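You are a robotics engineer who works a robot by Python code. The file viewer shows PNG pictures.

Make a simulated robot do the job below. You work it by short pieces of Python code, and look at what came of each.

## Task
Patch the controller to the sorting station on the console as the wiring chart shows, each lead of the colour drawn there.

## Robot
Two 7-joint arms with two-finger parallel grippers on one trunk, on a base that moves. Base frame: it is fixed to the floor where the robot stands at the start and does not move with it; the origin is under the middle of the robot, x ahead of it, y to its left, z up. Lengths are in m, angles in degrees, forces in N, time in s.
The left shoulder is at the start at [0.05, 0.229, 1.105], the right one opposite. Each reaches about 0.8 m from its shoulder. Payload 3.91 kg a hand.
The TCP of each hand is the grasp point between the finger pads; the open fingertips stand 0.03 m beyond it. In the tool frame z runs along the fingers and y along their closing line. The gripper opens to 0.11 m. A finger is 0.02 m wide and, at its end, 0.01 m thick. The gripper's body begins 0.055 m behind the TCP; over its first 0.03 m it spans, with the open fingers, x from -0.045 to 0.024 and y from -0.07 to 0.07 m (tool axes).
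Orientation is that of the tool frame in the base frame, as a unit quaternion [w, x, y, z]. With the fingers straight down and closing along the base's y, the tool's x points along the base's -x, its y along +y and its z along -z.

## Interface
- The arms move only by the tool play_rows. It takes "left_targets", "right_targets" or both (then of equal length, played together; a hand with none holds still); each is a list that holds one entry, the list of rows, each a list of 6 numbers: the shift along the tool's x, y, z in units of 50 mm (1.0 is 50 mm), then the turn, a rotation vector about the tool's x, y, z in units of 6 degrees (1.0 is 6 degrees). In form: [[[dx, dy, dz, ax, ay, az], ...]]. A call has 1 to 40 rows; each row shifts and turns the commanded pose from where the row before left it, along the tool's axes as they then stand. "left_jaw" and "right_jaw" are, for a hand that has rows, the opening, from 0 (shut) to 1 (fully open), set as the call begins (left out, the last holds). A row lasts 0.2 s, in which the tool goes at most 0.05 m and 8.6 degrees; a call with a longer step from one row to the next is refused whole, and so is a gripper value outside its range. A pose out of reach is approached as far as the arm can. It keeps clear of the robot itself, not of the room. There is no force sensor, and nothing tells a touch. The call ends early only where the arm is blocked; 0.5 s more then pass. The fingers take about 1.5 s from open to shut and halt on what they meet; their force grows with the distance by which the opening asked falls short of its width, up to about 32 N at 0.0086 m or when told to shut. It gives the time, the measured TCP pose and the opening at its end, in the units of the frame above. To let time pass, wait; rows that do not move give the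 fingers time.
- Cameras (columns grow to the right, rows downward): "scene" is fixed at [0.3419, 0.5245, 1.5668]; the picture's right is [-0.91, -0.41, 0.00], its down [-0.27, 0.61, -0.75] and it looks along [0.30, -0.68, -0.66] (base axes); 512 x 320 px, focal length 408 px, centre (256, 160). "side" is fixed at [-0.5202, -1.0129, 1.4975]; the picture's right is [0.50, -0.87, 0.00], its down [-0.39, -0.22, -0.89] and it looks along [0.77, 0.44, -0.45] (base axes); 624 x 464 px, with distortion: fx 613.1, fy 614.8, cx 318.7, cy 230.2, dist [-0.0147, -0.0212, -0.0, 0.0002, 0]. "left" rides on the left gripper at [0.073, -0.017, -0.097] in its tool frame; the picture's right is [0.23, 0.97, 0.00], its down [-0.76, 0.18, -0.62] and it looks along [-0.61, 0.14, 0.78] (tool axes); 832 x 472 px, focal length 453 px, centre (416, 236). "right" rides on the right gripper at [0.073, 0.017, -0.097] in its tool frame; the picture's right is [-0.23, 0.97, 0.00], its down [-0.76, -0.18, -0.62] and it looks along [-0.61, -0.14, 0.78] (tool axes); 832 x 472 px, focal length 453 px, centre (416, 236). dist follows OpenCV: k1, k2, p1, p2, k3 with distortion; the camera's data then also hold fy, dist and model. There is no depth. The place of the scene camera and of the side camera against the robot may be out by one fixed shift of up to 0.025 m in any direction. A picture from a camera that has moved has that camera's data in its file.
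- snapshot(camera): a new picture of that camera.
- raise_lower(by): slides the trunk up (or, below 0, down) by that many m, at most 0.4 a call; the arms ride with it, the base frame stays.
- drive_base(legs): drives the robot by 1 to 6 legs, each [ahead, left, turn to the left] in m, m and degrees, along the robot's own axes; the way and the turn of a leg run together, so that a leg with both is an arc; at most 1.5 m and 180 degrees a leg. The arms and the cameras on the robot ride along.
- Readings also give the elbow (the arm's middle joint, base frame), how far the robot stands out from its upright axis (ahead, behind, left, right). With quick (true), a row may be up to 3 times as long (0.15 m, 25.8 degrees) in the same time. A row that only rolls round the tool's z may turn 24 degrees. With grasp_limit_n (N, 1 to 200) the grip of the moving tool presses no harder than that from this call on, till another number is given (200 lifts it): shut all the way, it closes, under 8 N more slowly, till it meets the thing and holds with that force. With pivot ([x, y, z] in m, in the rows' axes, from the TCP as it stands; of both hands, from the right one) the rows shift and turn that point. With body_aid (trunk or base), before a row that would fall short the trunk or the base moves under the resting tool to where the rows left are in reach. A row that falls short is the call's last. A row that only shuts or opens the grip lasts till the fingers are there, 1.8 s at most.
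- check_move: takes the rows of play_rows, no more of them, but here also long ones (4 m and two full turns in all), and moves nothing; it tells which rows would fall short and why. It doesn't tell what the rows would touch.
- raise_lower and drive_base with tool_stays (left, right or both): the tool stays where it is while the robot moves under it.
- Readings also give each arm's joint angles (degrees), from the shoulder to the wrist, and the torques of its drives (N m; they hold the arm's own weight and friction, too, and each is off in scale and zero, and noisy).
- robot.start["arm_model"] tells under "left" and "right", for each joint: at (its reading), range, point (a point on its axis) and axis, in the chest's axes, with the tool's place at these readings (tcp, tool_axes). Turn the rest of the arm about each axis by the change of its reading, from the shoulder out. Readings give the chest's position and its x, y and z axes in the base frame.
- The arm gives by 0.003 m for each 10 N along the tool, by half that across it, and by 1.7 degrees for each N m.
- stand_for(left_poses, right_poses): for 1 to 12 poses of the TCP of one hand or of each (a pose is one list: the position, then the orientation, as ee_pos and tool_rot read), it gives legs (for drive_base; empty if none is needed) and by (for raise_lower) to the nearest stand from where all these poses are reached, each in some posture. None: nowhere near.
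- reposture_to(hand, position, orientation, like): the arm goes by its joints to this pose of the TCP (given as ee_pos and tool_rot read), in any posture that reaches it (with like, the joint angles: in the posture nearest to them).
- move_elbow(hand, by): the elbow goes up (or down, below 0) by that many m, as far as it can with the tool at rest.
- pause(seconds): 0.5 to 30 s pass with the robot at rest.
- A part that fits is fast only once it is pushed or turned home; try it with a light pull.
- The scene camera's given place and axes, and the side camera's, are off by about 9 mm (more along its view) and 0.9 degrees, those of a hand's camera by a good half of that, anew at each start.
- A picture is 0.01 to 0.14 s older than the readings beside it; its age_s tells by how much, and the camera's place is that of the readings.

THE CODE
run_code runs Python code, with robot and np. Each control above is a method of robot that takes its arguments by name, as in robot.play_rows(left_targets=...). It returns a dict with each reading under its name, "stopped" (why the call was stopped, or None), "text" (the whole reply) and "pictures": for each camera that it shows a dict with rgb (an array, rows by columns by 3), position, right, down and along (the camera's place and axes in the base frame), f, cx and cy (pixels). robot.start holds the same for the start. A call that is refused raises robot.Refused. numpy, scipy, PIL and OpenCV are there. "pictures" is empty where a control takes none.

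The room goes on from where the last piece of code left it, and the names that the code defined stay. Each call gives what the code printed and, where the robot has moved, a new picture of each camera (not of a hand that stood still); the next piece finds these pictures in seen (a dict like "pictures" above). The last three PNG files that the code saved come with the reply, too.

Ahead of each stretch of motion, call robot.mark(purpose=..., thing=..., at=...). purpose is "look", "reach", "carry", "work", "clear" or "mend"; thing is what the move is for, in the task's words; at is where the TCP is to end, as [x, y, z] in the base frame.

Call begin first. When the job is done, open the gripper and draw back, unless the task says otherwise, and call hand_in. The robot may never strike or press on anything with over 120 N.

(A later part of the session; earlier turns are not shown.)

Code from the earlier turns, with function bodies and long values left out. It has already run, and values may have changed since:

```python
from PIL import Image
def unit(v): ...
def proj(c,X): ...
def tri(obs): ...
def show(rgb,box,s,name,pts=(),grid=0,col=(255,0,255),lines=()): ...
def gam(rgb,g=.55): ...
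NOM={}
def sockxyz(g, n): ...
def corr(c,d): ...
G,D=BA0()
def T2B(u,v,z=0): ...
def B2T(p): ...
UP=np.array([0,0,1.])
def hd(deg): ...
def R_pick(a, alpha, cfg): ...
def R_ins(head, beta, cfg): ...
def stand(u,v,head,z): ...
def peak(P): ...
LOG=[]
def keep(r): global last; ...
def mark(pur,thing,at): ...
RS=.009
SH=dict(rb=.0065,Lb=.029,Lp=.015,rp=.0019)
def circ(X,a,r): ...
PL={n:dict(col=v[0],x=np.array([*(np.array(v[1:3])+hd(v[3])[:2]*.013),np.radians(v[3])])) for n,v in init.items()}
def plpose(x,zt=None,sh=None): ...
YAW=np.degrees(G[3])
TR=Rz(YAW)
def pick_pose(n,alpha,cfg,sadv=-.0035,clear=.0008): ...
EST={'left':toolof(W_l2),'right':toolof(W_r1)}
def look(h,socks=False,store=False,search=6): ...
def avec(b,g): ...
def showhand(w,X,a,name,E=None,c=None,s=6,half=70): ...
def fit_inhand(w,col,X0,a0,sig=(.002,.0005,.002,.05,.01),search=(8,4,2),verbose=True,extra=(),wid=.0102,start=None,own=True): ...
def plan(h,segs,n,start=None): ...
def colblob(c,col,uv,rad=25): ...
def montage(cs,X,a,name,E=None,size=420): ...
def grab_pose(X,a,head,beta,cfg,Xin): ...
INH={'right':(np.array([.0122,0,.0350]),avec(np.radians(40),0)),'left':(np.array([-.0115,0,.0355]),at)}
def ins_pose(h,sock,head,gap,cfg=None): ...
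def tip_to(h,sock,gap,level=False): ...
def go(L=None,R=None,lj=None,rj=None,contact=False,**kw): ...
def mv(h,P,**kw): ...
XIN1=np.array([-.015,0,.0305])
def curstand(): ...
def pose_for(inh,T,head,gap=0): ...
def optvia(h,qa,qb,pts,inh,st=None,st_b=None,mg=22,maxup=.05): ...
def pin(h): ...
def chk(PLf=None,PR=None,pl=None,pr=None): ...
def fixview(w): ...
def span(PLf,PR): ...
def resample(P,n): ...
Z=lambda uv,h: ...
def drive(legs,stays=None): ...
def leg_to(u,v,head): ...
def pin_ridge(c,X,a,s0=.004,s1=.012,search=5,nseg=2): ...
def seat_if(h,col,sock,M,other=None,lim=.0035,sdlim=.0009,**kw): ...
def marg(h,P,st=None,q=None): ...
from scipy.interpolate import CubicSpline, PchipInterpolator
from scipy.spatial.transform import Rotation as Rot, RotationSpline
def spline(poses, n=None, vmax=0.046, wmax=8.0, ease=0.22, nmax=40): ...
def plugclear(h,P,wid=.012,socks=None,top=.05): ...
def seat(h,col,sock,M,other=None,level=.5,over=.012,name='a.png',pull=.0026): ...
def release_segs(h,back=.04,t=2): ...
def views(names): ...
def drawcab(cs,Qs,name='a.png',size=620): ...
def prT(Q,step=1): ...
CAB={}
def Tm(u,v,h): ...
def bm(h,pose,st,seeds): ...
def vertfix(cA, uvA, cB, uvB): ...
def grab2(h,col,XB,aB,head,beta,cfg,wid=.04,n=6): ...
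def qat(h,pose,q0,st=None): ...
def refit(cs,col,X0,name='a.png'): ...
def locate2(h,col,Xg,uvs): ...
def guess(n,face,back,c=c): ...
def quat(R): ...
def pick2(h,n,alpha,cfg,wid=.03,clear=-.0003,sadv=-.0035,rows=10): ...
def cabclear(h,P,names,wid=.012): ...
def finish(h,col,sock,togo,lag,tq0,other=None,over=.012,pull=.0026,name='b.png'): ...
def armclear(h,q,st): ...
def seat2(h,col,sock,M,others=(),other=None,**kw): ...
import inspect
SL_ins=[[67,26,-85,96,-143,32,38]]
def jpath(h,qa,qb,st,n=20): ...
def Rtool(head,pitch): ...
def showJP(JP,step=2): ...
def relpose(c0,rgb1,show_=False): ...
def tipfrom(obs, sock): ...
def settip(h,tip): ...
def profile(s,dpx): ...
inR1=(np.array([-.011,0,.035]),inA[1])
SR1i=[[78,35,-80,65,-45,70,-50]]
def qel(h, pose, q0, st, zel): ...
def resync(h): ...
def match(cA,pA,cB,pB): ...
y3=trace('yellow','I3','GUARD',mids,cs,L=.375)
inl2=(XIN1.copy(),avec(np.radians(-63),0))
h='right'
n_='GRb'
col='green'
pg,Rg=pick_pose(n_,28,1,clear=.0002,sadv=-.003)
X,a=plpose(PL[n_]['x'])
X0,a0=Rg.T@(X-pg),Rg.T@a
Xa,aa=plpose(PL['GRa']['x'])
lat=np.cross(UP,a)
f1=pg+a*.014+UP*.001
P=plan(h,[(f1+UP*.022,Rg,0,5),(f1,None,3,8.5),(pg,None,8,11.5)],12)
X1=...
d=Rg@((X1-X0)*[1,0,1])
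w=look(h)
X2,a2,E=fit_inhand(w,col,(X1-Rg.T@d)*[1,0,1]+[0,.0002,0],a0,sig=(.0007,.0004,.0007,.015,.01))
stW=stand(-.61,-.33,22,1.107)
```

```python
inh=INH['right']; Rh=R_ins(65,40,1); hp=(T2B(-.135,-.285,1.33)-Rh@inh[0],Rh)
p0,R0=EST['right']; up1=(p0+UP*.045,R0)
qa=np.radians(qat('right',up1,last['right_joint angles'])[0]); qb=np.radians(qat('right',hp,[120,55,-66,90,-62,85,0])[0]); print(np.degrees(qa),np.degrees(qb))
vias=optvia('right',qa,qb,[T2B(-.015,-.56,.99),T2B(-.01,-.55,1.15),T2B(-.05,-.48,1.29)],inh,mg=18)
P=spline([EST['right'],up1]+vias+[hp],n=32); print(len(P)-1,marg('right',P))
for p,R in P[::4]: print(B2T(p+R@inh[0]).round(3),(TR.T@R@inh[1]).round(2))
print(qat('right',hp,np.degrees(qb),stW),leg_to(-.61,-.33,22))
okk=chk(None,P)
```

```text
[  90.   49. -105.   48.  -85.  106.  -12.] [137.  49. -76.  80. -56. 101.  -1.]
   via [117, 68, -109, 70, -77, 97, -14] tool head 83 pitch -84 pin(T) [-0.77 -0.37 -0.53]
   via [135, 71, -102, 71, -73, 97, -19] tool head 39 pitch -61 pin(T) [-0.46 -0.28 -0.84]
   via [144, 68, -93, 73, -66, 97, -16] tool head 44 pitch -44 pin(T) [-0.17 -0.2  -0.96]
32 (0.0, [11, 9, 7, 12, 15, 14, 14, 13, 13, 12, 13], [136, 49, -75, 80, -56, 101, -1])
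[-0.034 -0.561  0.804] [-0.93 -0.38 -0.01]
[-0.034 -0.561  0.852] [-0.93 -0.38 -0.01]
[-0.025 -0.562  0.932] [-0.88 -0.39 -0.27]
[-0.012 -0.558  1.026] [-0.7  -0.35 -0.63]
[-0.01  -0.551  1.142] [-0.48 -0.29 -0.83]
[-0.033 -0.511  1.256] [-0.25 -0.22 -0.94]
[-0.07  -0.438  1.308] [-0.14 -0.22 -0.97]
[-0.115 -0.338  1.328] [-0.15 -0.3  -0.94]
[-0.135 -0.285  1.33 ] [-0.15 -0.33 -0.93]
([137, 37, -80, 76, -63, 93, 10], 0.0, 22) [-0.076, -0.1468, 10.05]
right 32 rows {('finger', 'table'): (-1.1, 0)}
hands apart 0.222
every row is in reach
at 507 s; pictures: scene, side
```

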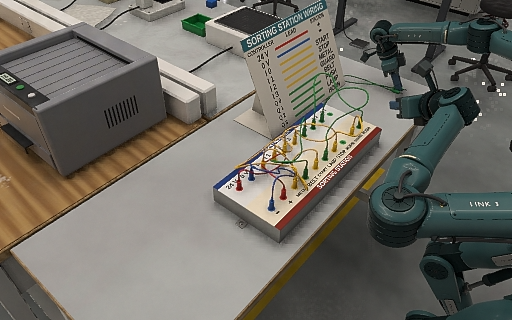

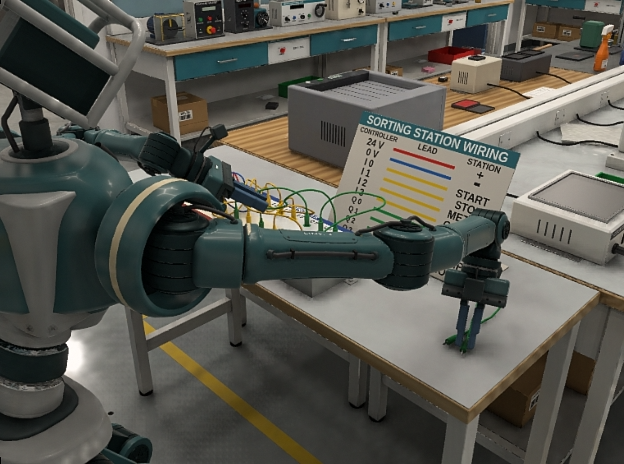

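```python
Rh=R_ins(62,47,1); hp=(T2B(-.135,-.285,1.33)-Rh@inh[0],Rh)
X,a=plpose(PL['GRb']['x']); up1=(p0+UP*.05,R_pick(a,24,1))
qa=np.radians(qat('right',up1,last['right_joint angles'])[0]); qb=np.radians(qat('right',hp,[120,55,-66,90,-62,85,0])[0])
vias=optvia('right',qa,qb,[T2B(-.015,-.56,.99),T2B(-.01,-.55,1.15),T2B(-.05,-.48,1.29)],inh,mg=22)
P=spline([EST['right'],up1]+vias+[hp],n=33); print(len(P)-1,marg('right',P))
if chk(None,P):
    mark('carry','green lead for Q3-HORN',hp[0]); r=go(R=P)
    if not r['stopped']:
        r=drive([leg_to(-.61,-.33,22)],stays='both'); print(r['left_joint angles'])
```

```text
via [114, 73, -102, 76, -79, 93, -12] tool head 53 pitch -78 pin(T) [-0.71 -0.31 -0.63]
   via [128, 77, -92, 76, -74, 93, -16] tool head 38 pitch -54 pin(T) [-0.39 -0.2  -0.9 ]
   via [136, 72, -82, 78, -67, 93, -12] tool head 44 pitch -38 pin(T) [-0.12 -0.1  -0.99]
33 (0.0, [11, 11, 11, 15, 20, 20, 19, 19, 19, 18, 18, 20], [132, 53, -69, 87, -59, 95, 4])
right 33 rows {('finger', 'table'): (-1.1, 0)}
hands apart 0.222
every row is in reach
right t 513.6 off mm [-1.3  0.8  1.9] deg [0.23 0.27 0.17] w 0.0105 q [125.5, 50.6, -58.5, 85.6, -63.8, 99.9, 6.1] chest z 1.1062
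t 517.6 stand T [-0.605 -0.331  1.108] heading 22.5 L [-0.169 -0.148  1.013] R [-0.141 -0.302  1.364] [126.7, 39.8, -64.0, 84.7, -74.3, 93.4, 18.5] [0.505, 0.295, 0.486, 0.487]
[82.7, 42.4, -80.7, 118.8, -116.9, 42.3, 28.7]
at 518 s; pictures: scene, right, side
```

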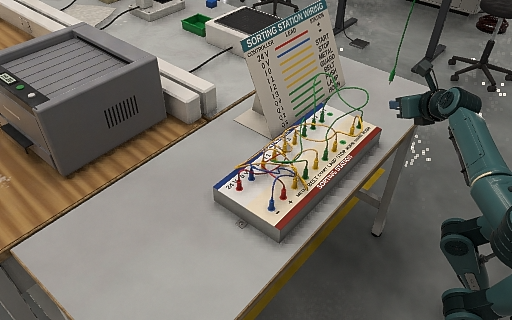

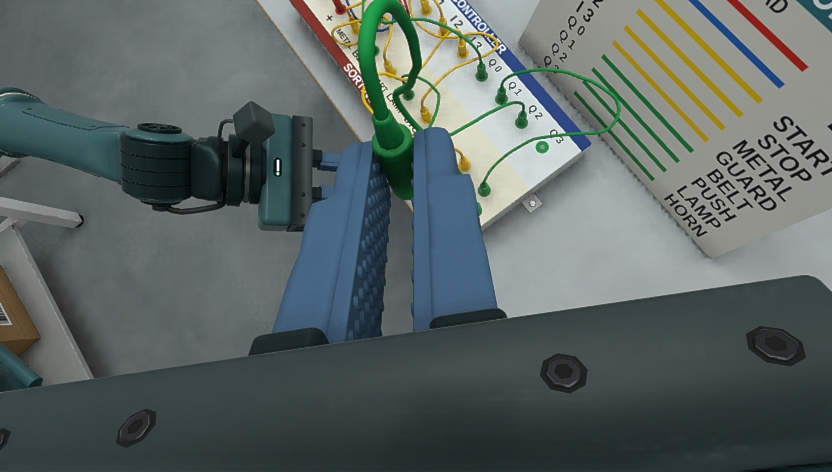

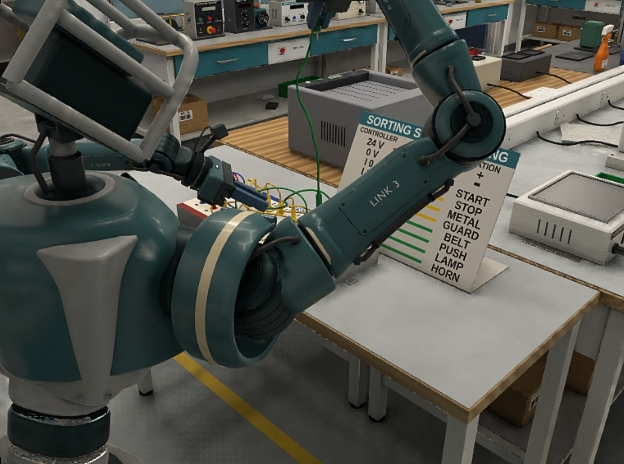

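```python
cs=views(['scene','side','left'])
Image.fromarray(gam(cs[2]['rgb'],.7)).save('b.png')
ob=[(cs[0],colblob(cs[0],'green',(391,76),6)),(cs[1],colblob(cs[1],'green',(319,198),6))]; print([o[1] for o in ob])
Xc,e=tri(ob); print(B2T(Xc),np.round(e,1).tolist(),proj(cs[2],Xc))
XB,aB=refit(cs,'green',Xc-UP*.0135)
```

```text
left sees ['Q3', 'HORN'] mean shift px [-0.6 -1.2]
[array([392.25,  74.5 ]), array([319.1087, 198.1957])]
[-0.0905 -0.2498  1.0203] [[0.0, 0.0], [0.0, -0.0]] [565.1395 -85.153 ]
plug T [-0.0911 -0.2496  1.0089] dir [-0.028  0.01  -1.   ] 31 [19, 27, 0]
at 518 s; pictures: b.png, a.png
```

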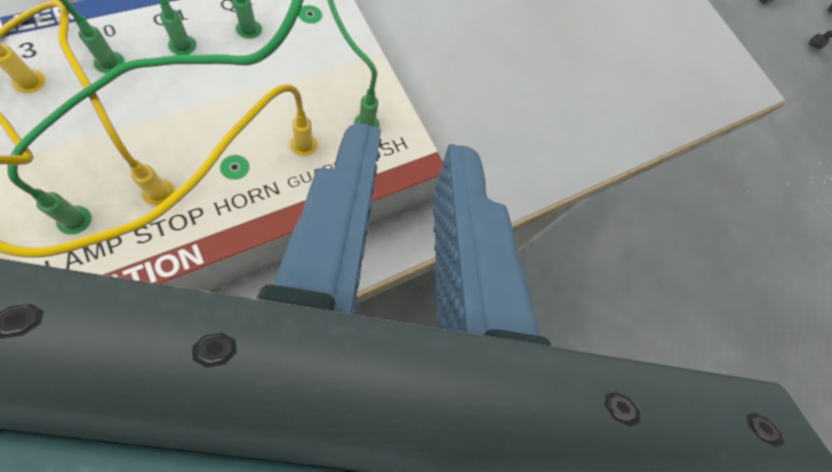

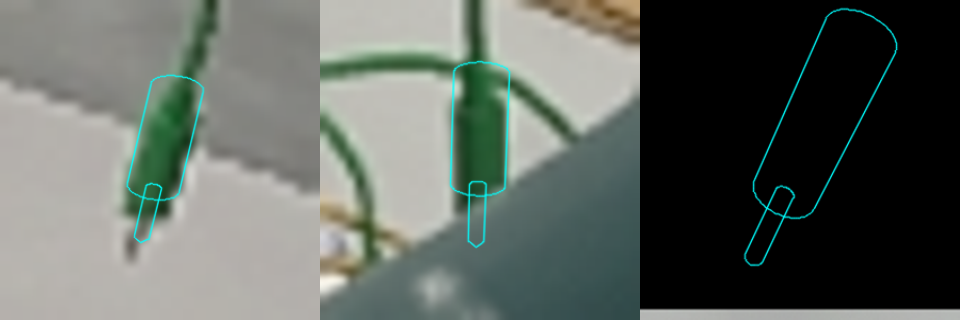

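```python
XB,aB=refit(cs[:2],'green',XB-UP*.0075,name='b.png')
src=inspect.getsource(grab2).replace('def grab2(h,col,XB,aB,head,beta,cfg,wid=.04,n=6):','def grab3(h,col,XB,aB,head,beta,cfg,wid=.04,n=6):').replace('P=plan(h,[(pb,Rb,0,n)],n)','P=plan(h,[(pb-hd(head+YAW)*.06,Rb,0,n*.6),(pb,None,n*.3,n)],n)')
exec(src)
pb,Rb=grab_pose(XB,unit(aB*.6-UP*.4),-33,63,1,XIN1); P=plan('left',[(pb-hd(-33+YAW)*.06,Rb,0,6.6),(pb,None,3.3,11)],11)
print(cabclear('left',P,['g2','y3','g1'],.04),marg('left',P)); print([((R.T@(XB-p)-XIN1)*1e3).round().tolist() for p,R in P[::2]])
```

```text
plug T [-0.0912 -0.2496  1.0091] dir [-0.035  0.011 -0.999] 31 [19, 27]
{'g2': (53, 2), 'y3': (68, 0), 'g1': (116, 11)} (0.0, [26, 26, 29, 36], [83, 21, -79, 105, -128, 46, 39])
[[76.0, 40.0, 75.0], [67.0, 32.0, 71.0], [42.0, 13.0, 59.0], [22.0, 1.0, 40.0], [9.0, 0.0, 17.0], [1.0, 0.0, 2.0]]
at 518 s; pictures: b.png
```

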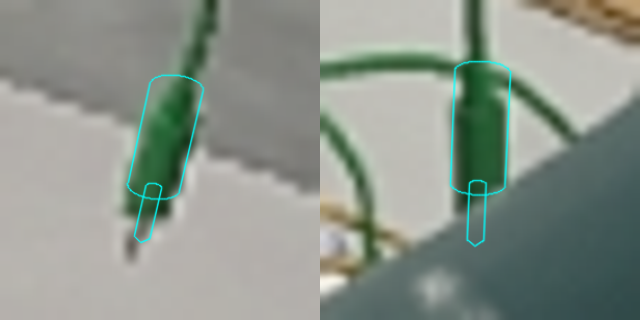

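```python
XB=T2B(-.0903,-.2493,1.0025); montage(cs[:2],XB,aB,'b.png',size=400)
```

```text
at 518 s; pictures: b.png
```

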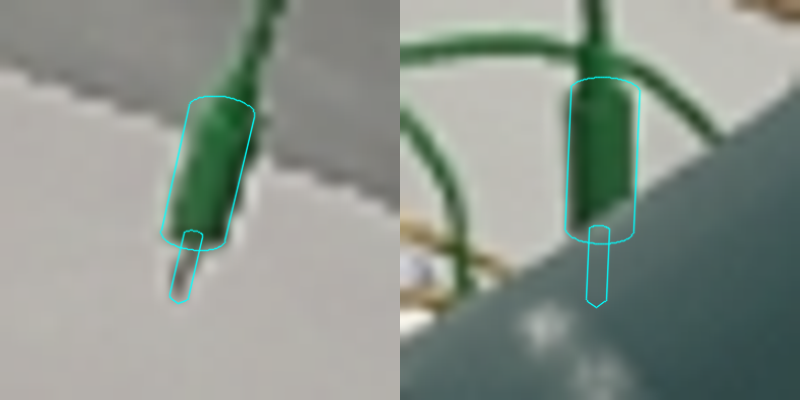

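```python
XB=T2B(-.091,-.249,1.0022)
ok=grab3('left','green',XB,aB,-33,63,1,n=11); print(ok,INH['left'])
```

```text
left 11 rows {}
hands apart 0.166
every row is in reach
left t 520.3 off mm [-1.4  2.   1.1] deg [-0.07 -0.09 -0.3 ] w 0.0402 q [81.9, 22.0, -79.4, 106.0, -129.3, 45.7, 39.2] chest z 1.1104
in hand X mm [-15.12   0.44  34.38] beta,gam [-58.9  -0.7] sd [0.29 0.05 0.39] [0.4 0.1] tip [-27.54   0.26  41.86] [(101, 0.1)]
off mm [-0.1  0.4  3.9]
left t 521.0 off mm [0.1 1.1 0.7] deg [ 0.01 -0.03 -0.02] w 0.0402 q [81.8, 21.7, -79.4, 105.4, -129.3, 45.5, 39.0] chest z 1.1104
in hand X mm [-15.51   1.04  31.86] beta,gam [-59.2  -0.8] sd [0.29 0.05 0.38] [0.4 0.1] tip [-27.96   0.83  39.29] [(101, 0.09)]
off mm [-0.5  1.   1.4]
left t 522.0 off mm [0.2 1.  0.7] deg [ 0.01 -0.03 -0.02] w 0.0104 q [81.8, 21.7, -79.4, 105.4, -129.3, 45.5, 39.0] chest z 1.1104
in hand X mm [-15.62  -0.08  31.63] beta,gam [-59.3  -0.5] sd [0.53 0.12 0.72] [0.6 0.4] tip [-28.08  -0.22  39.04] [(29, 0.13)]
True (array([-0.0156, -0.0001,  0.0316]), array([-0.8595, -0.0091,  0.5111]))
at 522 s; pictures: scene, left, side, a.png
```

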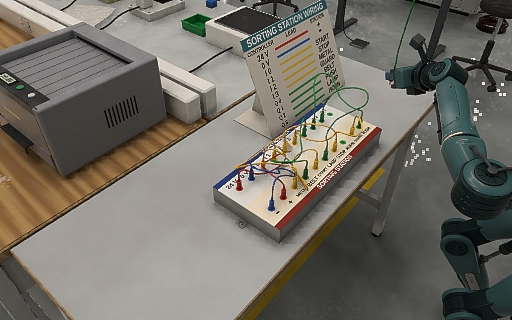

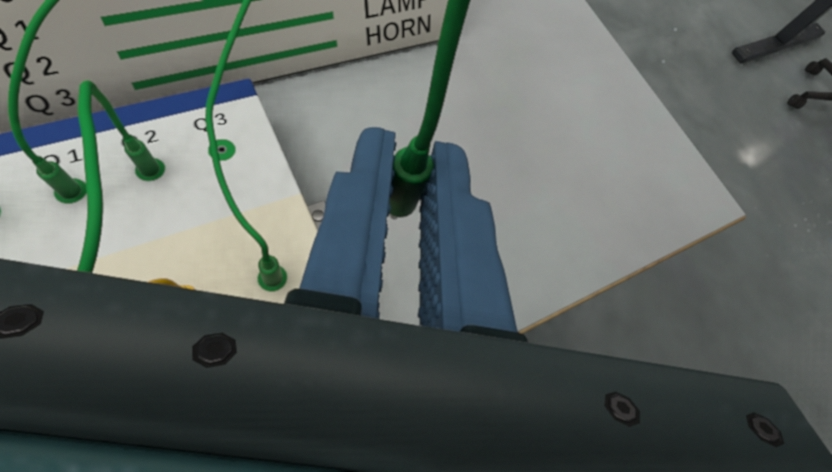

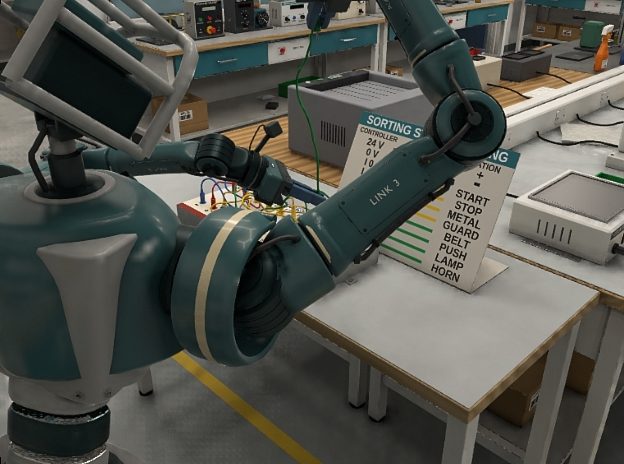

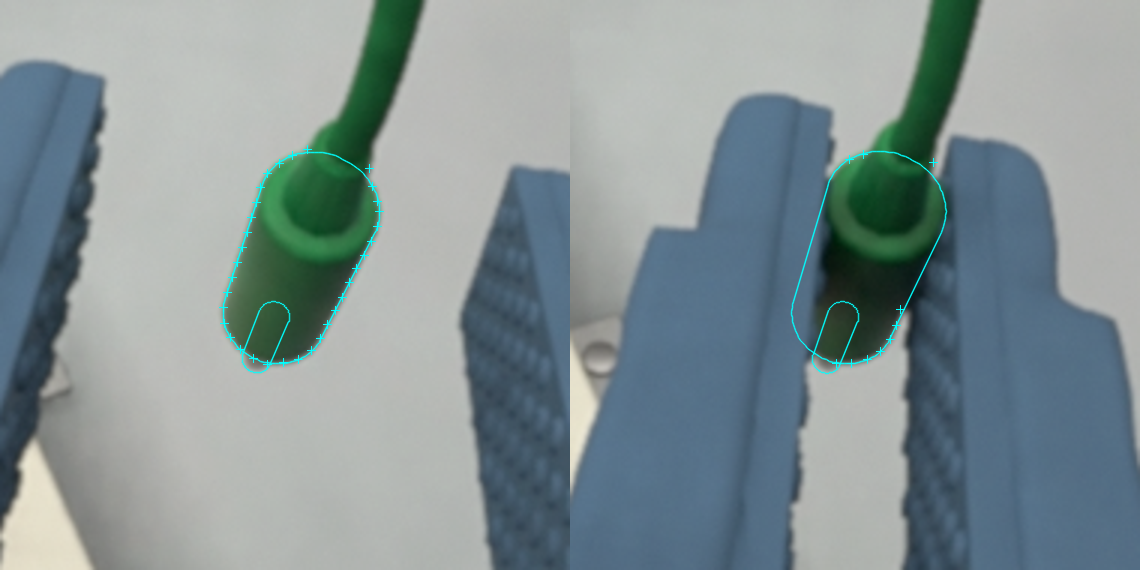

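```python
inhL=INH['left']; inhR=INH['right']; HD=-21
hov=ins_pose('left','HORN',HD,SH['Lp']+.0045)
posL=[EST['left'],pose_for(inhL,T2B(-.128,-.205,.965),-30),pose_for(inhL,T2B(-.138,-.148,.892),-26),pose_for(inhL,T2B(-.105,-.125,.8715),-23),hov]
def Rp(T,head,beta): R=R_ins(head,beta,1); return (T-R@inhR[0],R)
holdR=Rp(T2B(.025,-.30,1.035),88,70)
posR=[EST['right'],Rp(T2B(-.115,-.28,1.26),66,52),Rp(T2B(-.075,-.275,1.17),73,58),Rp(T2B(-.025,-.285,1.10),81,65),holdR]
def spline2(pl,pr,ts,n,ease=.2):
    x=np.linspace(0,1,400); v=np.sin(np.minimum(1,np.minimum(x,1-x)/ease)*np.pi/2); s=np.cumsum(v); s=(s-s[0])/(s[-1]-s[0]); tt=np.interp(np.linspace(0,1,n+1),x,s)*ts[-1]; out=[]
    for ps in(pl,pr):
        cp=PchipInterpolator(ts,[p for p,_ in ps]); cr=RotationSpline(ts,Rot.from_matrix([R for _,R in ps])); out.append([(cp(k),cr(k).as_matrix()) for k in tt])
    return out
PLf,PR=spline2(posL,posR,np.array([0,1,2,3,4.3]),26)
print(peak(PLf),peak(PR)); print(span(PLf,PR)); print(marg('left',PLf),marg('right',PR)); print(plugclear('left',PLf),cabclear('left',PLf,['y1','y3','g2','g1']),cabclear('right',PR,['g1','g2']))
print([cabclear('left',[p],['y3'])['y3'][0] for p in PLf])
print(qel('left',hov,SL_ins[0],curstand(),.99),qel('left',posL[3],SL_ins[0],curstand(),.99))
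def camat(h,pose):
    w=look(h); c=dict(w['c'],t=pose[0]+pose[1]@NOM[h][0],R=pose[1]@NOM[h][1]); return corr(c,D[h])
cR=camat('right',holdR); S_=sockxyz(G,'HORN'); d=cR['t']-S_; print('HORN in right cam',proj(cR,S_),np.linalg.norm(d),np.degrees(np.arcsin(unit(d)[2])))
seg=np.linspace(S_+UP*.003,cR['t'],200)
for k in['g1','g2','y3']: print(k,np.linalg.norm(seg[:,None]-resample(list(CAB[k]),120)[None],axis=2).min().round(3))
print('GUARD plug',np.linalg.norm(seg[:,None]-np.linspace(sockxyz(G,'GUARD'),sockxyz(G,'GUARD')+UP*.037,10)[None],axis=2).min().round(3))
okk=chk(PLf,PR,pl=pin('left'))
```

```text
(np.float64(0.0216), np.float64(0.8)) (np.float64(0.0207), np.float64(2.2))
[0.33 0.33 0.32 0.31 0.3  0.31 0.31 0.3  0.3  0.29 0.28 0.27 0.27 0.26]
(0.0, [35, 34, 30, 27, 22, 21, 23, 25, 26], [61, 29, -72, 94, -137, 39, 27]) (0.0, [23, 27, 35, 39, 37, 40, 46, 54, 61], [72, 58, -61, 81, -46, 55, -59])
{'STOP': 13.9, 'GUARD': 20.9} {'y1': (20, 26), 'y3': (4, 21), 'g2': (33, 26), 'g1': (72, 26)} {'g1': (116, 26), 'g2': (147, 23)}
[87, 87, 87, 86, 84, 82, 78, 74, 69, 63, 52, 48, 46, 44, 41, 35, 28, 22, 16, 11, 8, 4, 9, 9, 6, 5, 6]
([63, 30, -75, 94, -137, 37, 30], 27) ([61, 37, -76, 108, -142, 39, 36], 22)
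HORN in right cam [351.7649 165.7779] 0.42118353935494157 45.76615235331412
g1 0.025
g2 0.053
y3 0.014
GUARD plug 0.016
left 26 rows {('pin', 'console'): (4.5, 24)}
right 26 rows {}
hands apart 0.15
every row is in reach
at 522 s; pictures: scene, side
```

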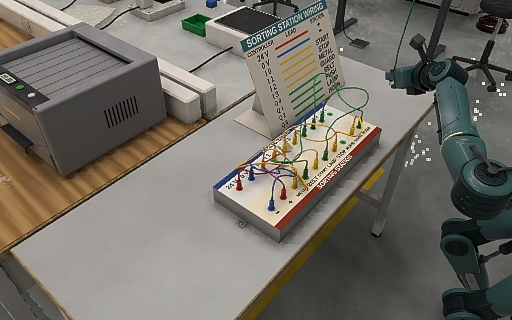

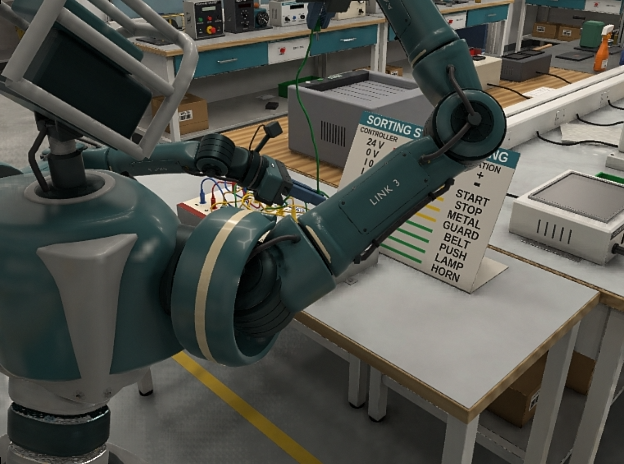

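```python
HD=-18; hov=ins_pose('left','HORN',HD,SH['Lp']+.0045)
posL=[EST['left'],pose_for(inhL,T2B(-.128,-.205,.965),-29),pose_for(inhL,T2B(-.138,-.146,.892),-24),pose_for(inhL,T2B(-.105,-.123,.8715),-20),hov]
holdR=Rp(T2B(.03,-.325,1.035),76,66)
posR=[EST['right'],Rp(T2B(-.115,-.28,1.26),65,52),Rp(T2B(-.075,-.28,1.17),69,57),Rp(T2B(-.03,-.30,1.105),73,62),holdR]
PLf,PR=spline2(posL,posR,np.array([0,1,2,3,4.4]),26)
print(span(PLf,PR)); print(marg('left',PLf),marg('right',PR)); print(plugclear('left',PLf))
cR=camat('right',holdR); d=cR['t']-S_; uvH=proj(cR,S_); print('HORN in right cam',uvH,np.linalg.norm(d),np.degrees(np.arcsin(unit(d)[2])))
seg=np.linspace(S_+UP*.003,cR['t'],200)
for k in['g1','g2','y3']: print(k,np.linalg.norm(seg[:,None]-resample(list(CAB[k]),120)[None],axis=2).min().round(3))
print('GUARD plug',np.linalg.norm(seg[:,None]-np.linspace(sockxyz(G,'GUARD'),sockxyz(G,'GUARD')+UP*.037,10)[None],axis=2).min().round(3))
if chk(PLf,PR,pl=pin('left')) and uvH[0]<305:
    mark('carry','green plug to HORN',hov[0]); r=go(L=PLf,R=PR)
```

```text
[0.33 0.33 0.32 0.31 0.3  0.31 0.31 0.31 0.31 0.3  0.29 0.29 0.28 0.28]
(0.0, [35, 33, 29, 25, 19, 17, 18, 20, 21], [59, 28, -70, 95, -143, 41, 32]) (0.0, [23, 27, 35, 38, 35, 36, 40, 45, 51], [76, 66, -67, 92, -56, 44, -42])
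{'STOP': 14.9, 'GUARD': 21.6}
HORN in right cam [297.9139 154.1421] 0.4352389118595027 45.053863501986385
g1 0.024
g2 0.057
y3 0.012
GUARD plug 0.014
left 26 rows {('pin', 'console'): (4.5, 24)}
right 26 rows {}
hands apart 0.149
every row is in reach
left t 527.6 off mm [ 1.5  0.8 -0.2] deg [-0.04  0.21  0.15] w 0.0103 q [70.0, 30.6, -83.6, 95.7, -142.9, 36.3, 43.3] chest z 1.1077
right t 527.6 off mm [-0.9  1.  -0.7] deg [-0.14 -0.21 -0.23] w 0.0105 q [73.4, 65.3, -62.7, 92.8, -59.5, 45.6, -40.2] chest z 1.1077
at 528 s; pictures: scene, right, left, side
```

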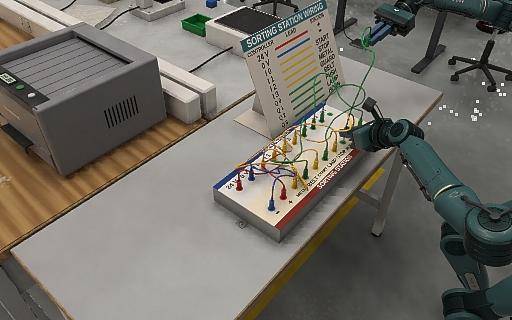

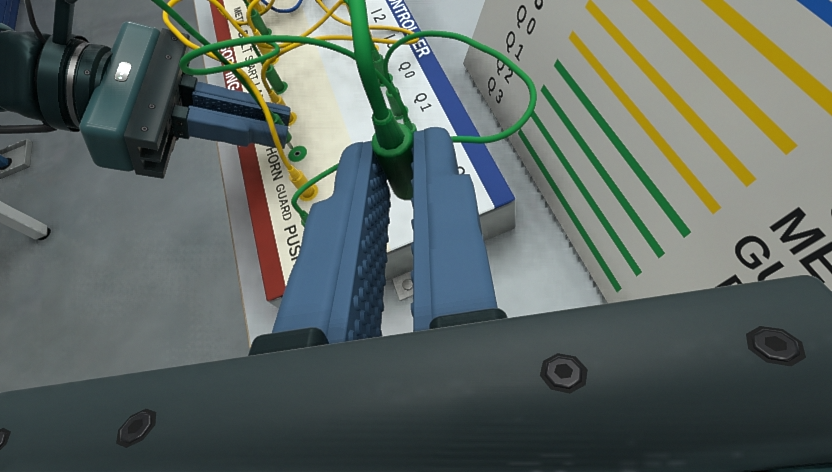

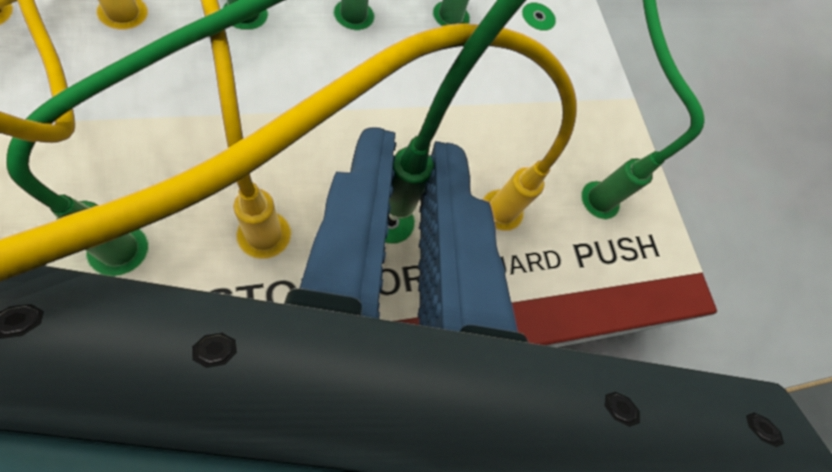

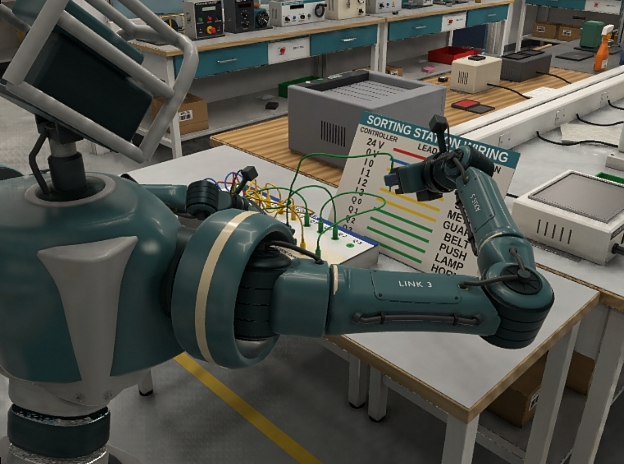

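```python
def avgpic(k,n=5): return np.mean([robot.snapshot(camera=k)['pictures'][k]['rgb'].astype(float) for i in range(n)],0).astype(np.uint8)
wl=look('left',socks=True); wr=look('right',socks=True); cl=fixview(wl); cr=fixview(wr); cl['rgb']=avgpic('left'); cr['rgb']=avgpic('right')
S_=sockxyz(G,'HORN'); tipE=EST['left'][0]+EST['left'][1]@pin('left'); print(proj(cl,S_),proj(cl,tipE+UP*.00175),proj(cr,S_),proj(cr,tipE+UP*.00175),wr['socks'].get('HORN'))
L=[proj(cl,np.vstack([q,q[:1]])) for q in(circ(S_,UP,RS),circ(S_,UP,.0028))]
a_=show(gam(cl['rgb'],.6),(375,195,425,250),13,None,grid=5); b_=show(gam(cl['rgb'],.6),(375,195,425,250),13,None,lines=L,col=(0,255,255))
c_=show(gam(cr['rgb'],.8),(277,131,310,164),22,None,grid=5)
Image.fromarray(np.hstack([a_,b_,c_[:715]])).save('a.png')
```

```text
left sees ['Q3'] mean shift px [-0.9 -1.3]
   right sees ['HORN'] mean shift px [ 0.  -0.3]
[391.2641 221.3432] [392.5914 214.3266] [297.5864 153.83  ] [294.9633 149.2686] (array([297.5869, 153.8266]), np.float64(0.008942041576099164), np.float64(0.9583333333333334))
at 528 s; pictures: none, as the robot has not moved
```

```python
Image.fromarray(np.hstack([a_,b_])).save('a.png'); Image.fromarray(show(gam(cr['rgb'],.8),(277,131,317,167),24,None,grid=5)).save('b.png')
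```

```text
at 528 s; pictures: a.png, b.png
```

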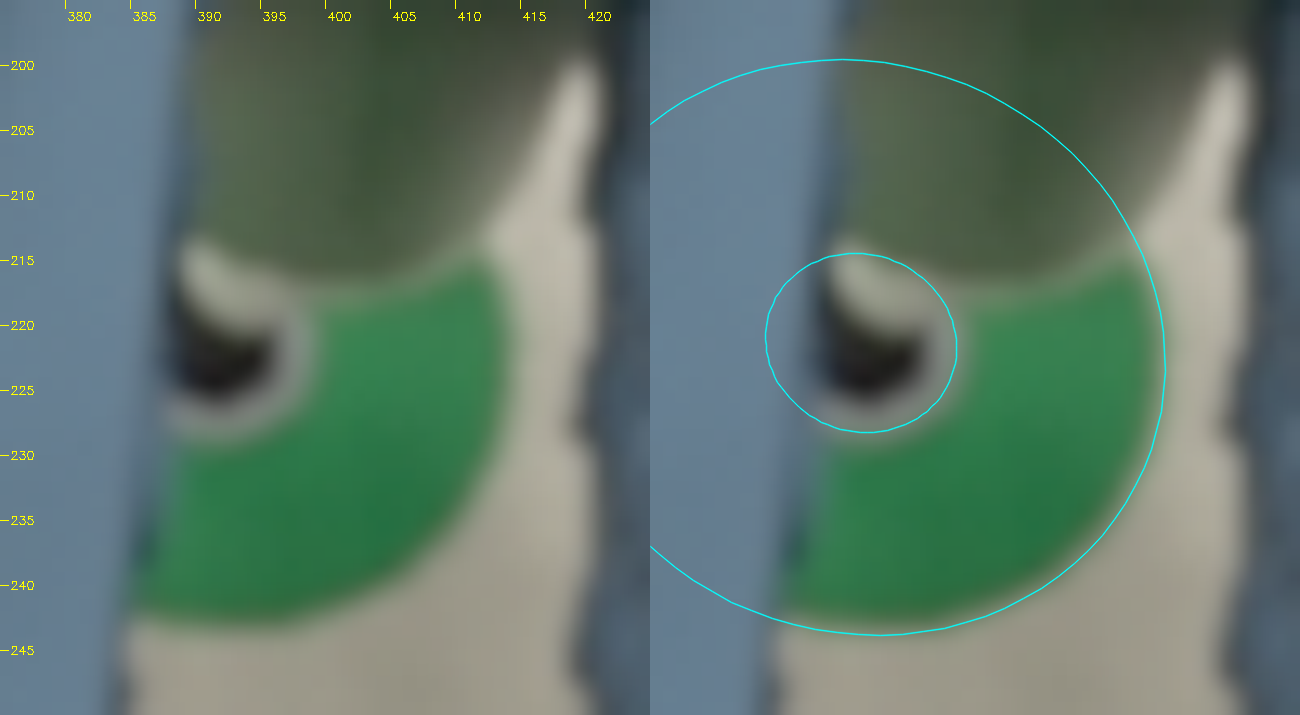

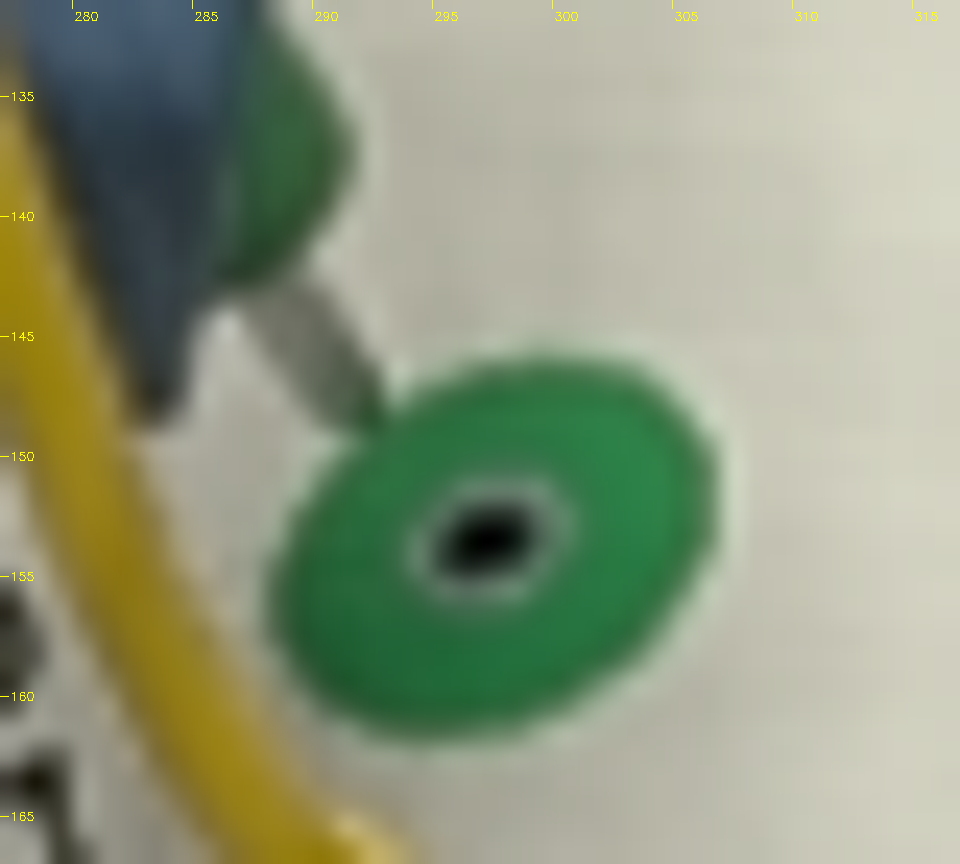

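```python
tipfrom([(cl,(391.0,221.0),(393.6,216.0)),(cr,(297.4,153.5),(291.9,147.9))],'HORN')
tp_=tipfrom([(cl,(391.0,221.0),(393.4,216.4)),(cr,(297.4,153.5),(291.6,147.6))],'HORN')
```

```text
tip-socket [-1.38  0.55  6.75] [[-0.0, -0.1], [-0.0, 0.0]]
tip-socket [-1.56  0.73  7.  ] [[-0.2, -0.2], [-0.1, 0.1]]
at 528 s; pictures: none, as the robot has not moved
```

```python
settip('left',S_+TR@np.array([-.00145,.00062,.0068]))
p1,R1=tip_to('left','HORN',.002); mark('work','green plug into HORN',p1-UP*(SH['Lp']+.002))
r=mv('left',plan('left',[(p1,R1,0,3)],3),contact=True)
a_=show(gam(avgpic('left'),.6),(375,195,425,250),16,None,grid=5); c_=show(gam(avgpic('right'),.8),(277,129,317,169),22,None,grid=5)
Image.fromarray(np.hstack([a_,c_])).save('a.png')
```

```text
left t 528.5 off mm [ 1.1 -1.7 -2.5] deg [ 0.01  0.07 -0.02] w 0.0103 q [69.3, 30.1, -83.6, 95.1, -143.7, 36.0, 43.4] chest z 1.1077
at 529 s; pictures: scene, left, side, a.png
```

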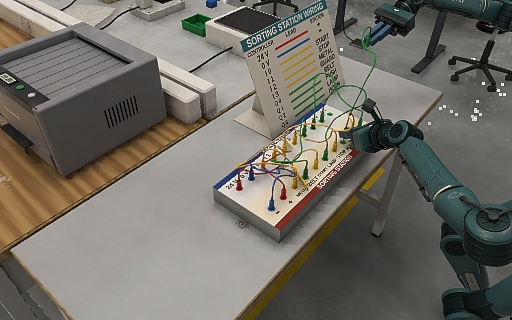

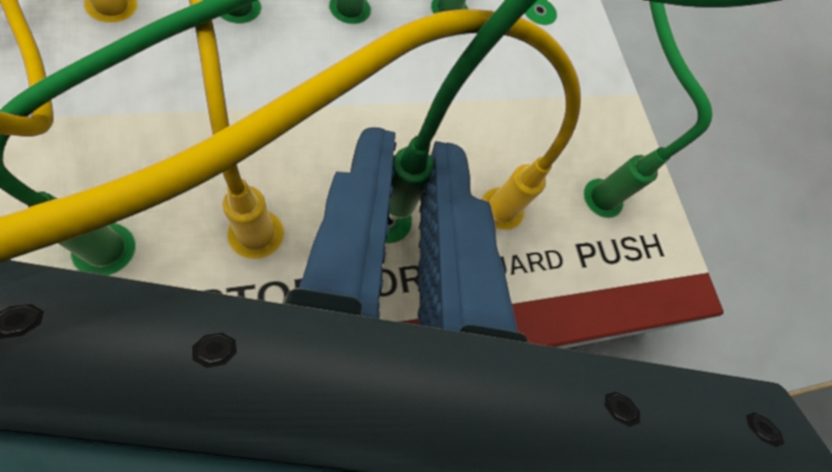

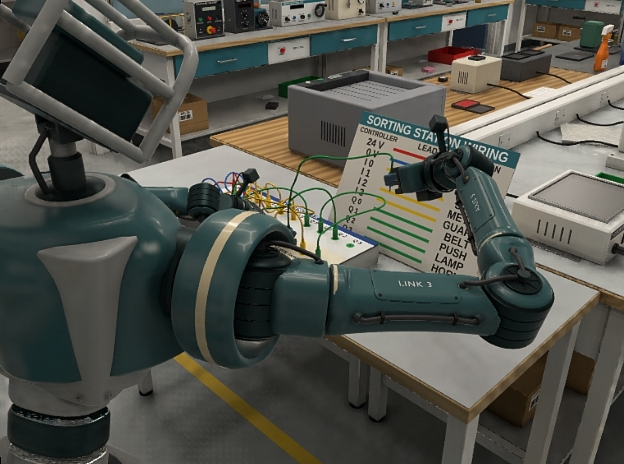

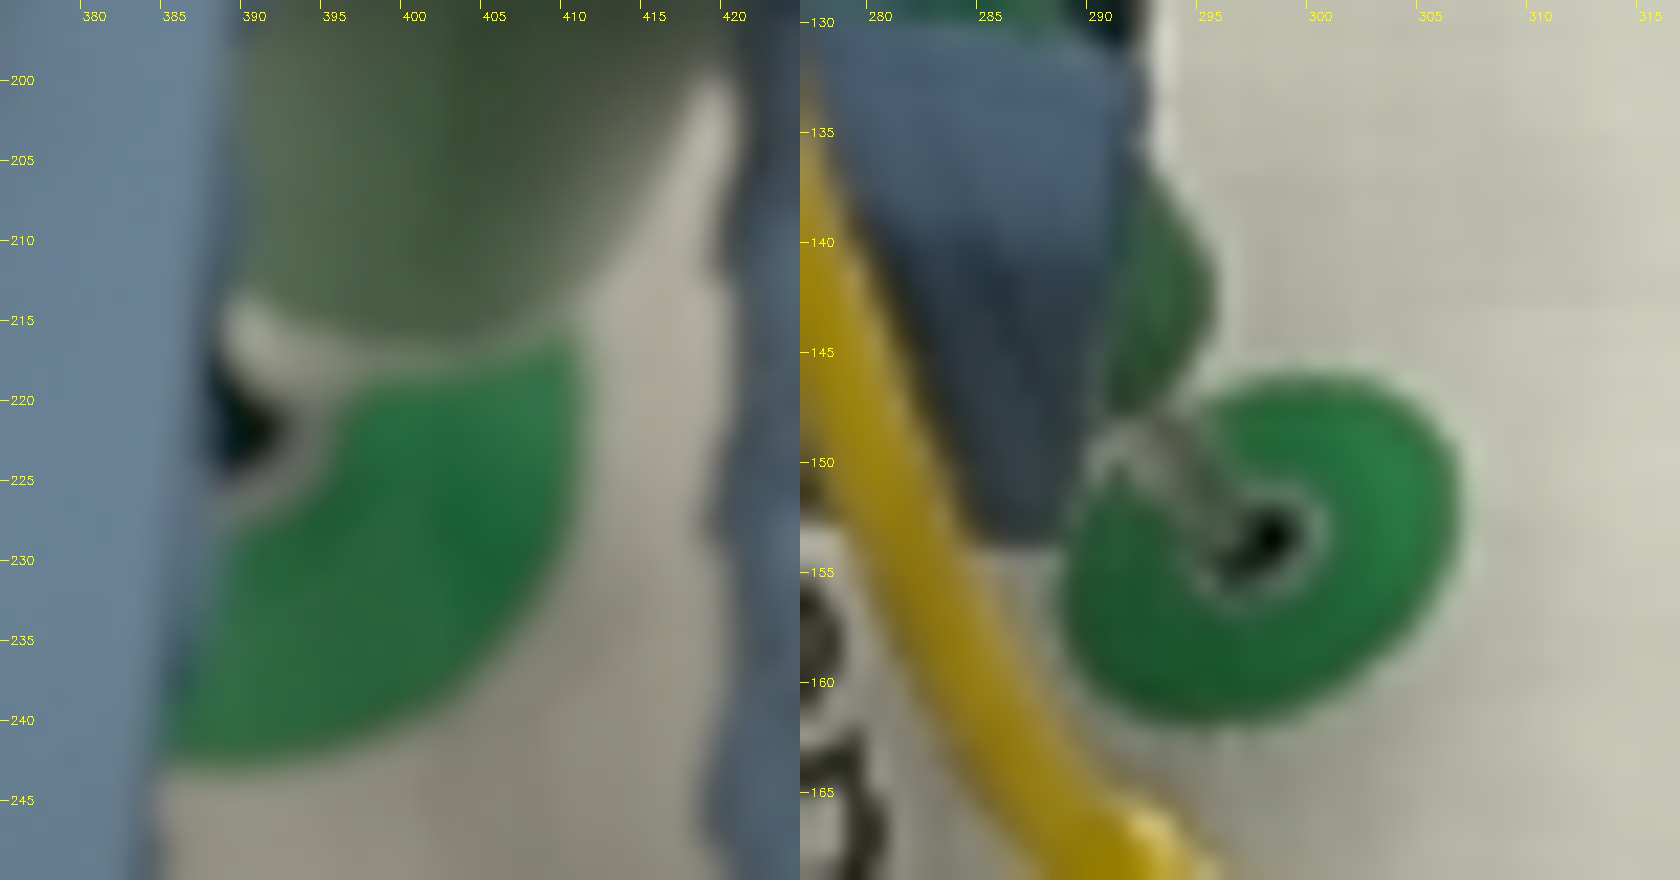

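```python
cl['t']=cl['t']+TR@np.array([.0015,-.0015,-.005])
for tr_ in[(295.8,152.9),(295.4,152.2)]:
    tp_=tipfrom([(cl,(387.4,220.3),(393.4,216.4)),(cr,(297.4,153.5),tr_)],'HORN')
print((TR.T@(np.array(LOG[-1]['left_ee_pos'])-np.array(LOG[-2]['left_ee_pos']))*1e3).round(1))
print(proj(cl,S_+UP*.003)-proj(cl,S_),proj(cl,S_+TR[:,0]*.001)-proj(cl,S_),proj(cl,S_+TR[:,1]*.001)-proj(cl,S_))
```

```text
tip-socket [-0.25 -1.78  1.7 ] [[0.3, 0.5], [0.1, -0.2]]
tip-socket [-0.37 -1.57  2.38] [[0.1, 0.1], [0.0, -0.0]]
[ 0.3 -2.5 -4.8]
[ 1.1807 -3.1055] [-0.4507 -2.5182] [-2.6757  0.2738]
at 529 s; pictures: none, as the robot has not moved
```

```python
settip('left',S_+TR@np.array([-.0003,-.00168,.002]))
p1,R1=tip_to('left','HORN',.0015)
r=mv('left',plan('left',[(p1,R1,0,2)],2),contact=True)
a_=show(gam(avgpic('left'),.6),(375,195,425,250),16,None,grid=5); c_=show(gam(avgpic('right'),.8),(277,129,317,169),22,None,grid=5)
Image.fromarray(np.hstack([a_,c_])).save('a.png'); print((TR.T@(np.array(LOG[-1]['left_ee_pos'])-np.array(LOG[-2]['left_ee_pos']))*1e3).round(1))
```

```text
left t 529.1 off mm [ 0.8  0.7 -0.9] deg [-0.    0.18 -0.18] w 0.0103 q [69.4, 30.3, -83.6, 95.0, -143.4, 35.8, 43.1] chest z 1.1077
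[-0.9  2.2  1.1]
at 529 s; pictures: scene, side, a.png
```

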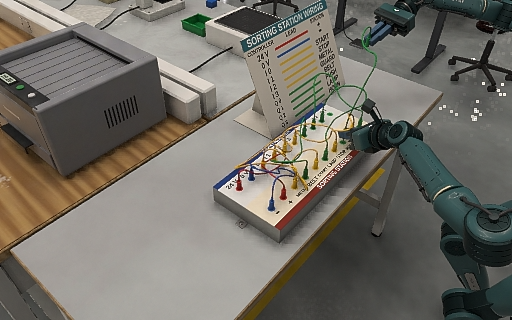

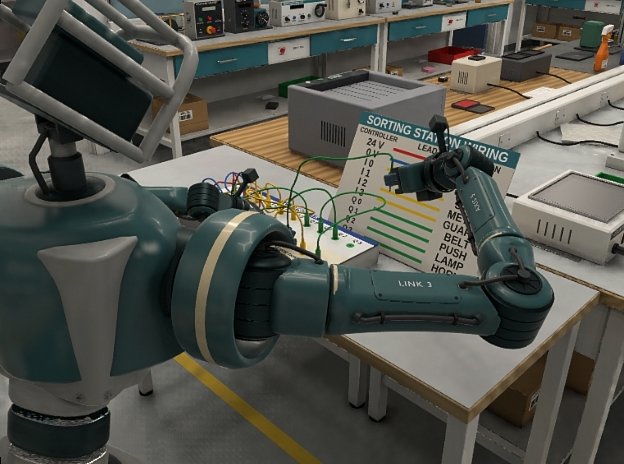

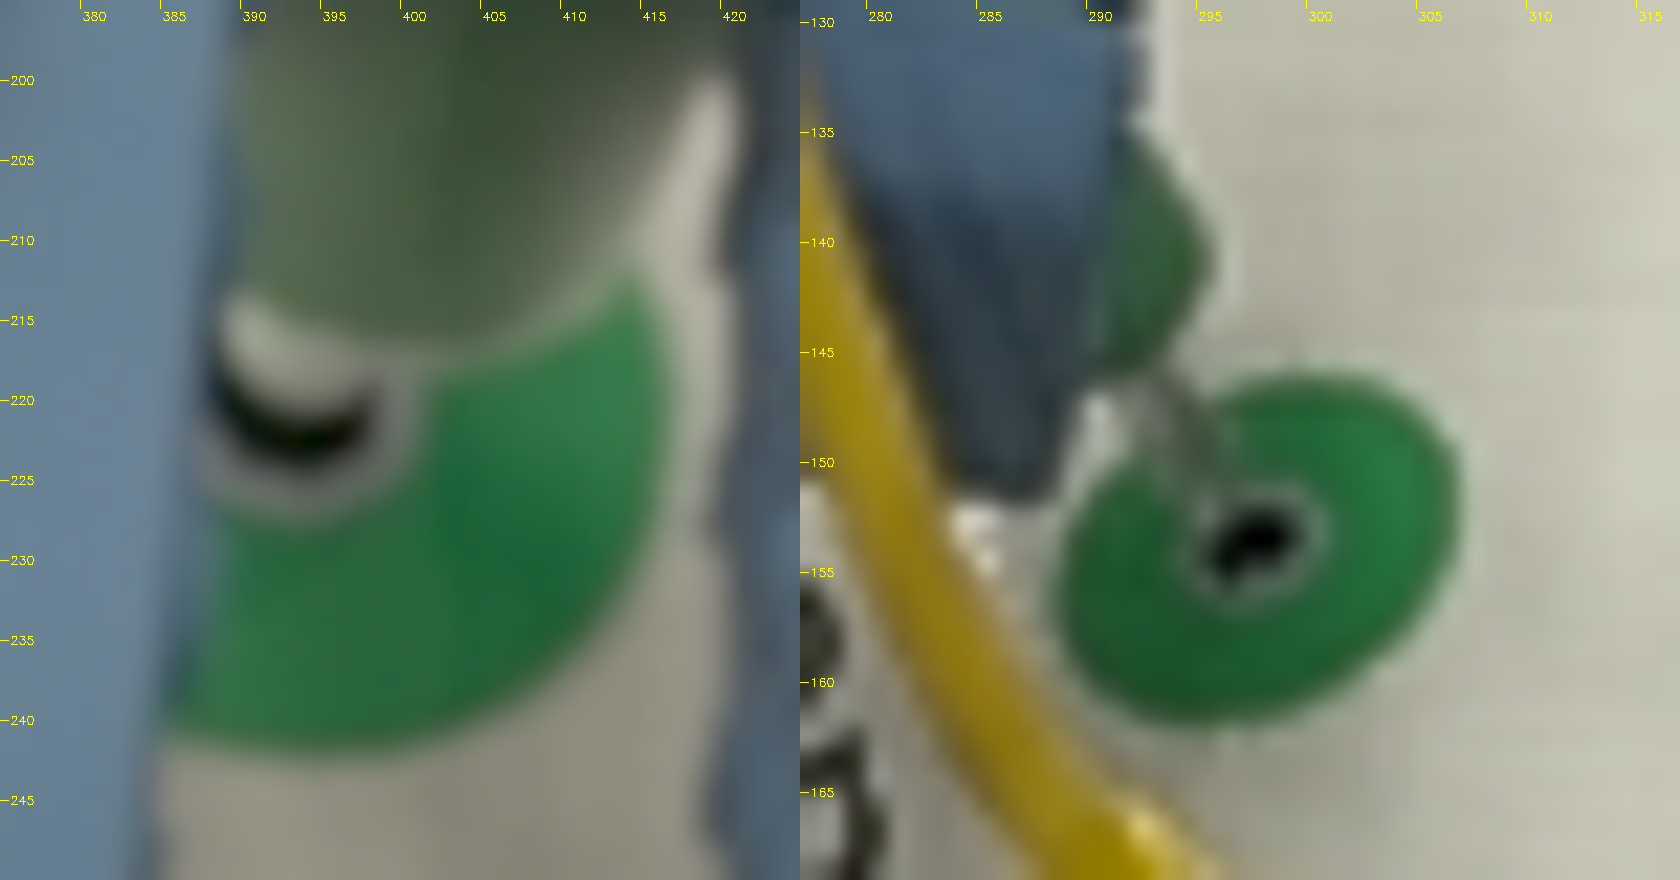

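```python
tp_=tipfrom([(cl,(393.4,219.4),(393.4,216.4)),(cr,(297.4,153.5),(295.3,150.6))],'HORN')
d=tp_-S_
if np.linalg.norm(d[:2])<.001:
    settip('left',S_+d*[.6,.6,1]); Mx=dict(tp=EST['left'],inh=INH['left'])
    ok=seat('left','green','HORN',Mx,'right',level=0,name='b.png'); print(ok)
```

```text
tip-socket [-0.25  0.61  1.99] [[-0.1, -0.1], [-0.0, 0.0]]
left t 530.4 off mm [ 2.5 -0.3 -0.9] deg [-0.23 -0.02 -0.14] w 0.0103 q [68.4, 30.1, -83.5, 94.5, -144.4, 35.2, 43.2] chest z 1.1078
 in the mouth: lag mm 0.5 force [ 0.8 -0.7 -3.4]
left t 531.7 off mm [0.8 0.7 8.3] deg [-0.45 -0.75 -0.12] w 0.0104 q [66.2, 29.8, -82.8, 93.5, -146.8, 33.5, 43.3] chest z 1.1077
 pressed: left to go mm -2.3 force [  0.8  -2.4 -17.3]
   left sees [] mean shift px 
left HORN gap mm -3.75 lateral [ 0.08 -0.02] by [] cost 0.5
left t 532.6 off mm [ 1.3  0.6 -4. ] deg [-0.17 -0.04 -0.23] w 0.0103 q [66.8, 29.9, -83.0, 93.7, -145.3, 34.3, 42.7] chest z 1.1063
 pulled to 0.6 : rise mm 0.3 force [-0.3  1.7 -0.4]
   left sees [] mean shift px 
left HORN gap mm -3.23 lateral [ 0.11 -0.01] by [] cost 1.0
   right sees [] mean shift px 
True
at 533 s; pictures: scene, left, side, b.png
```

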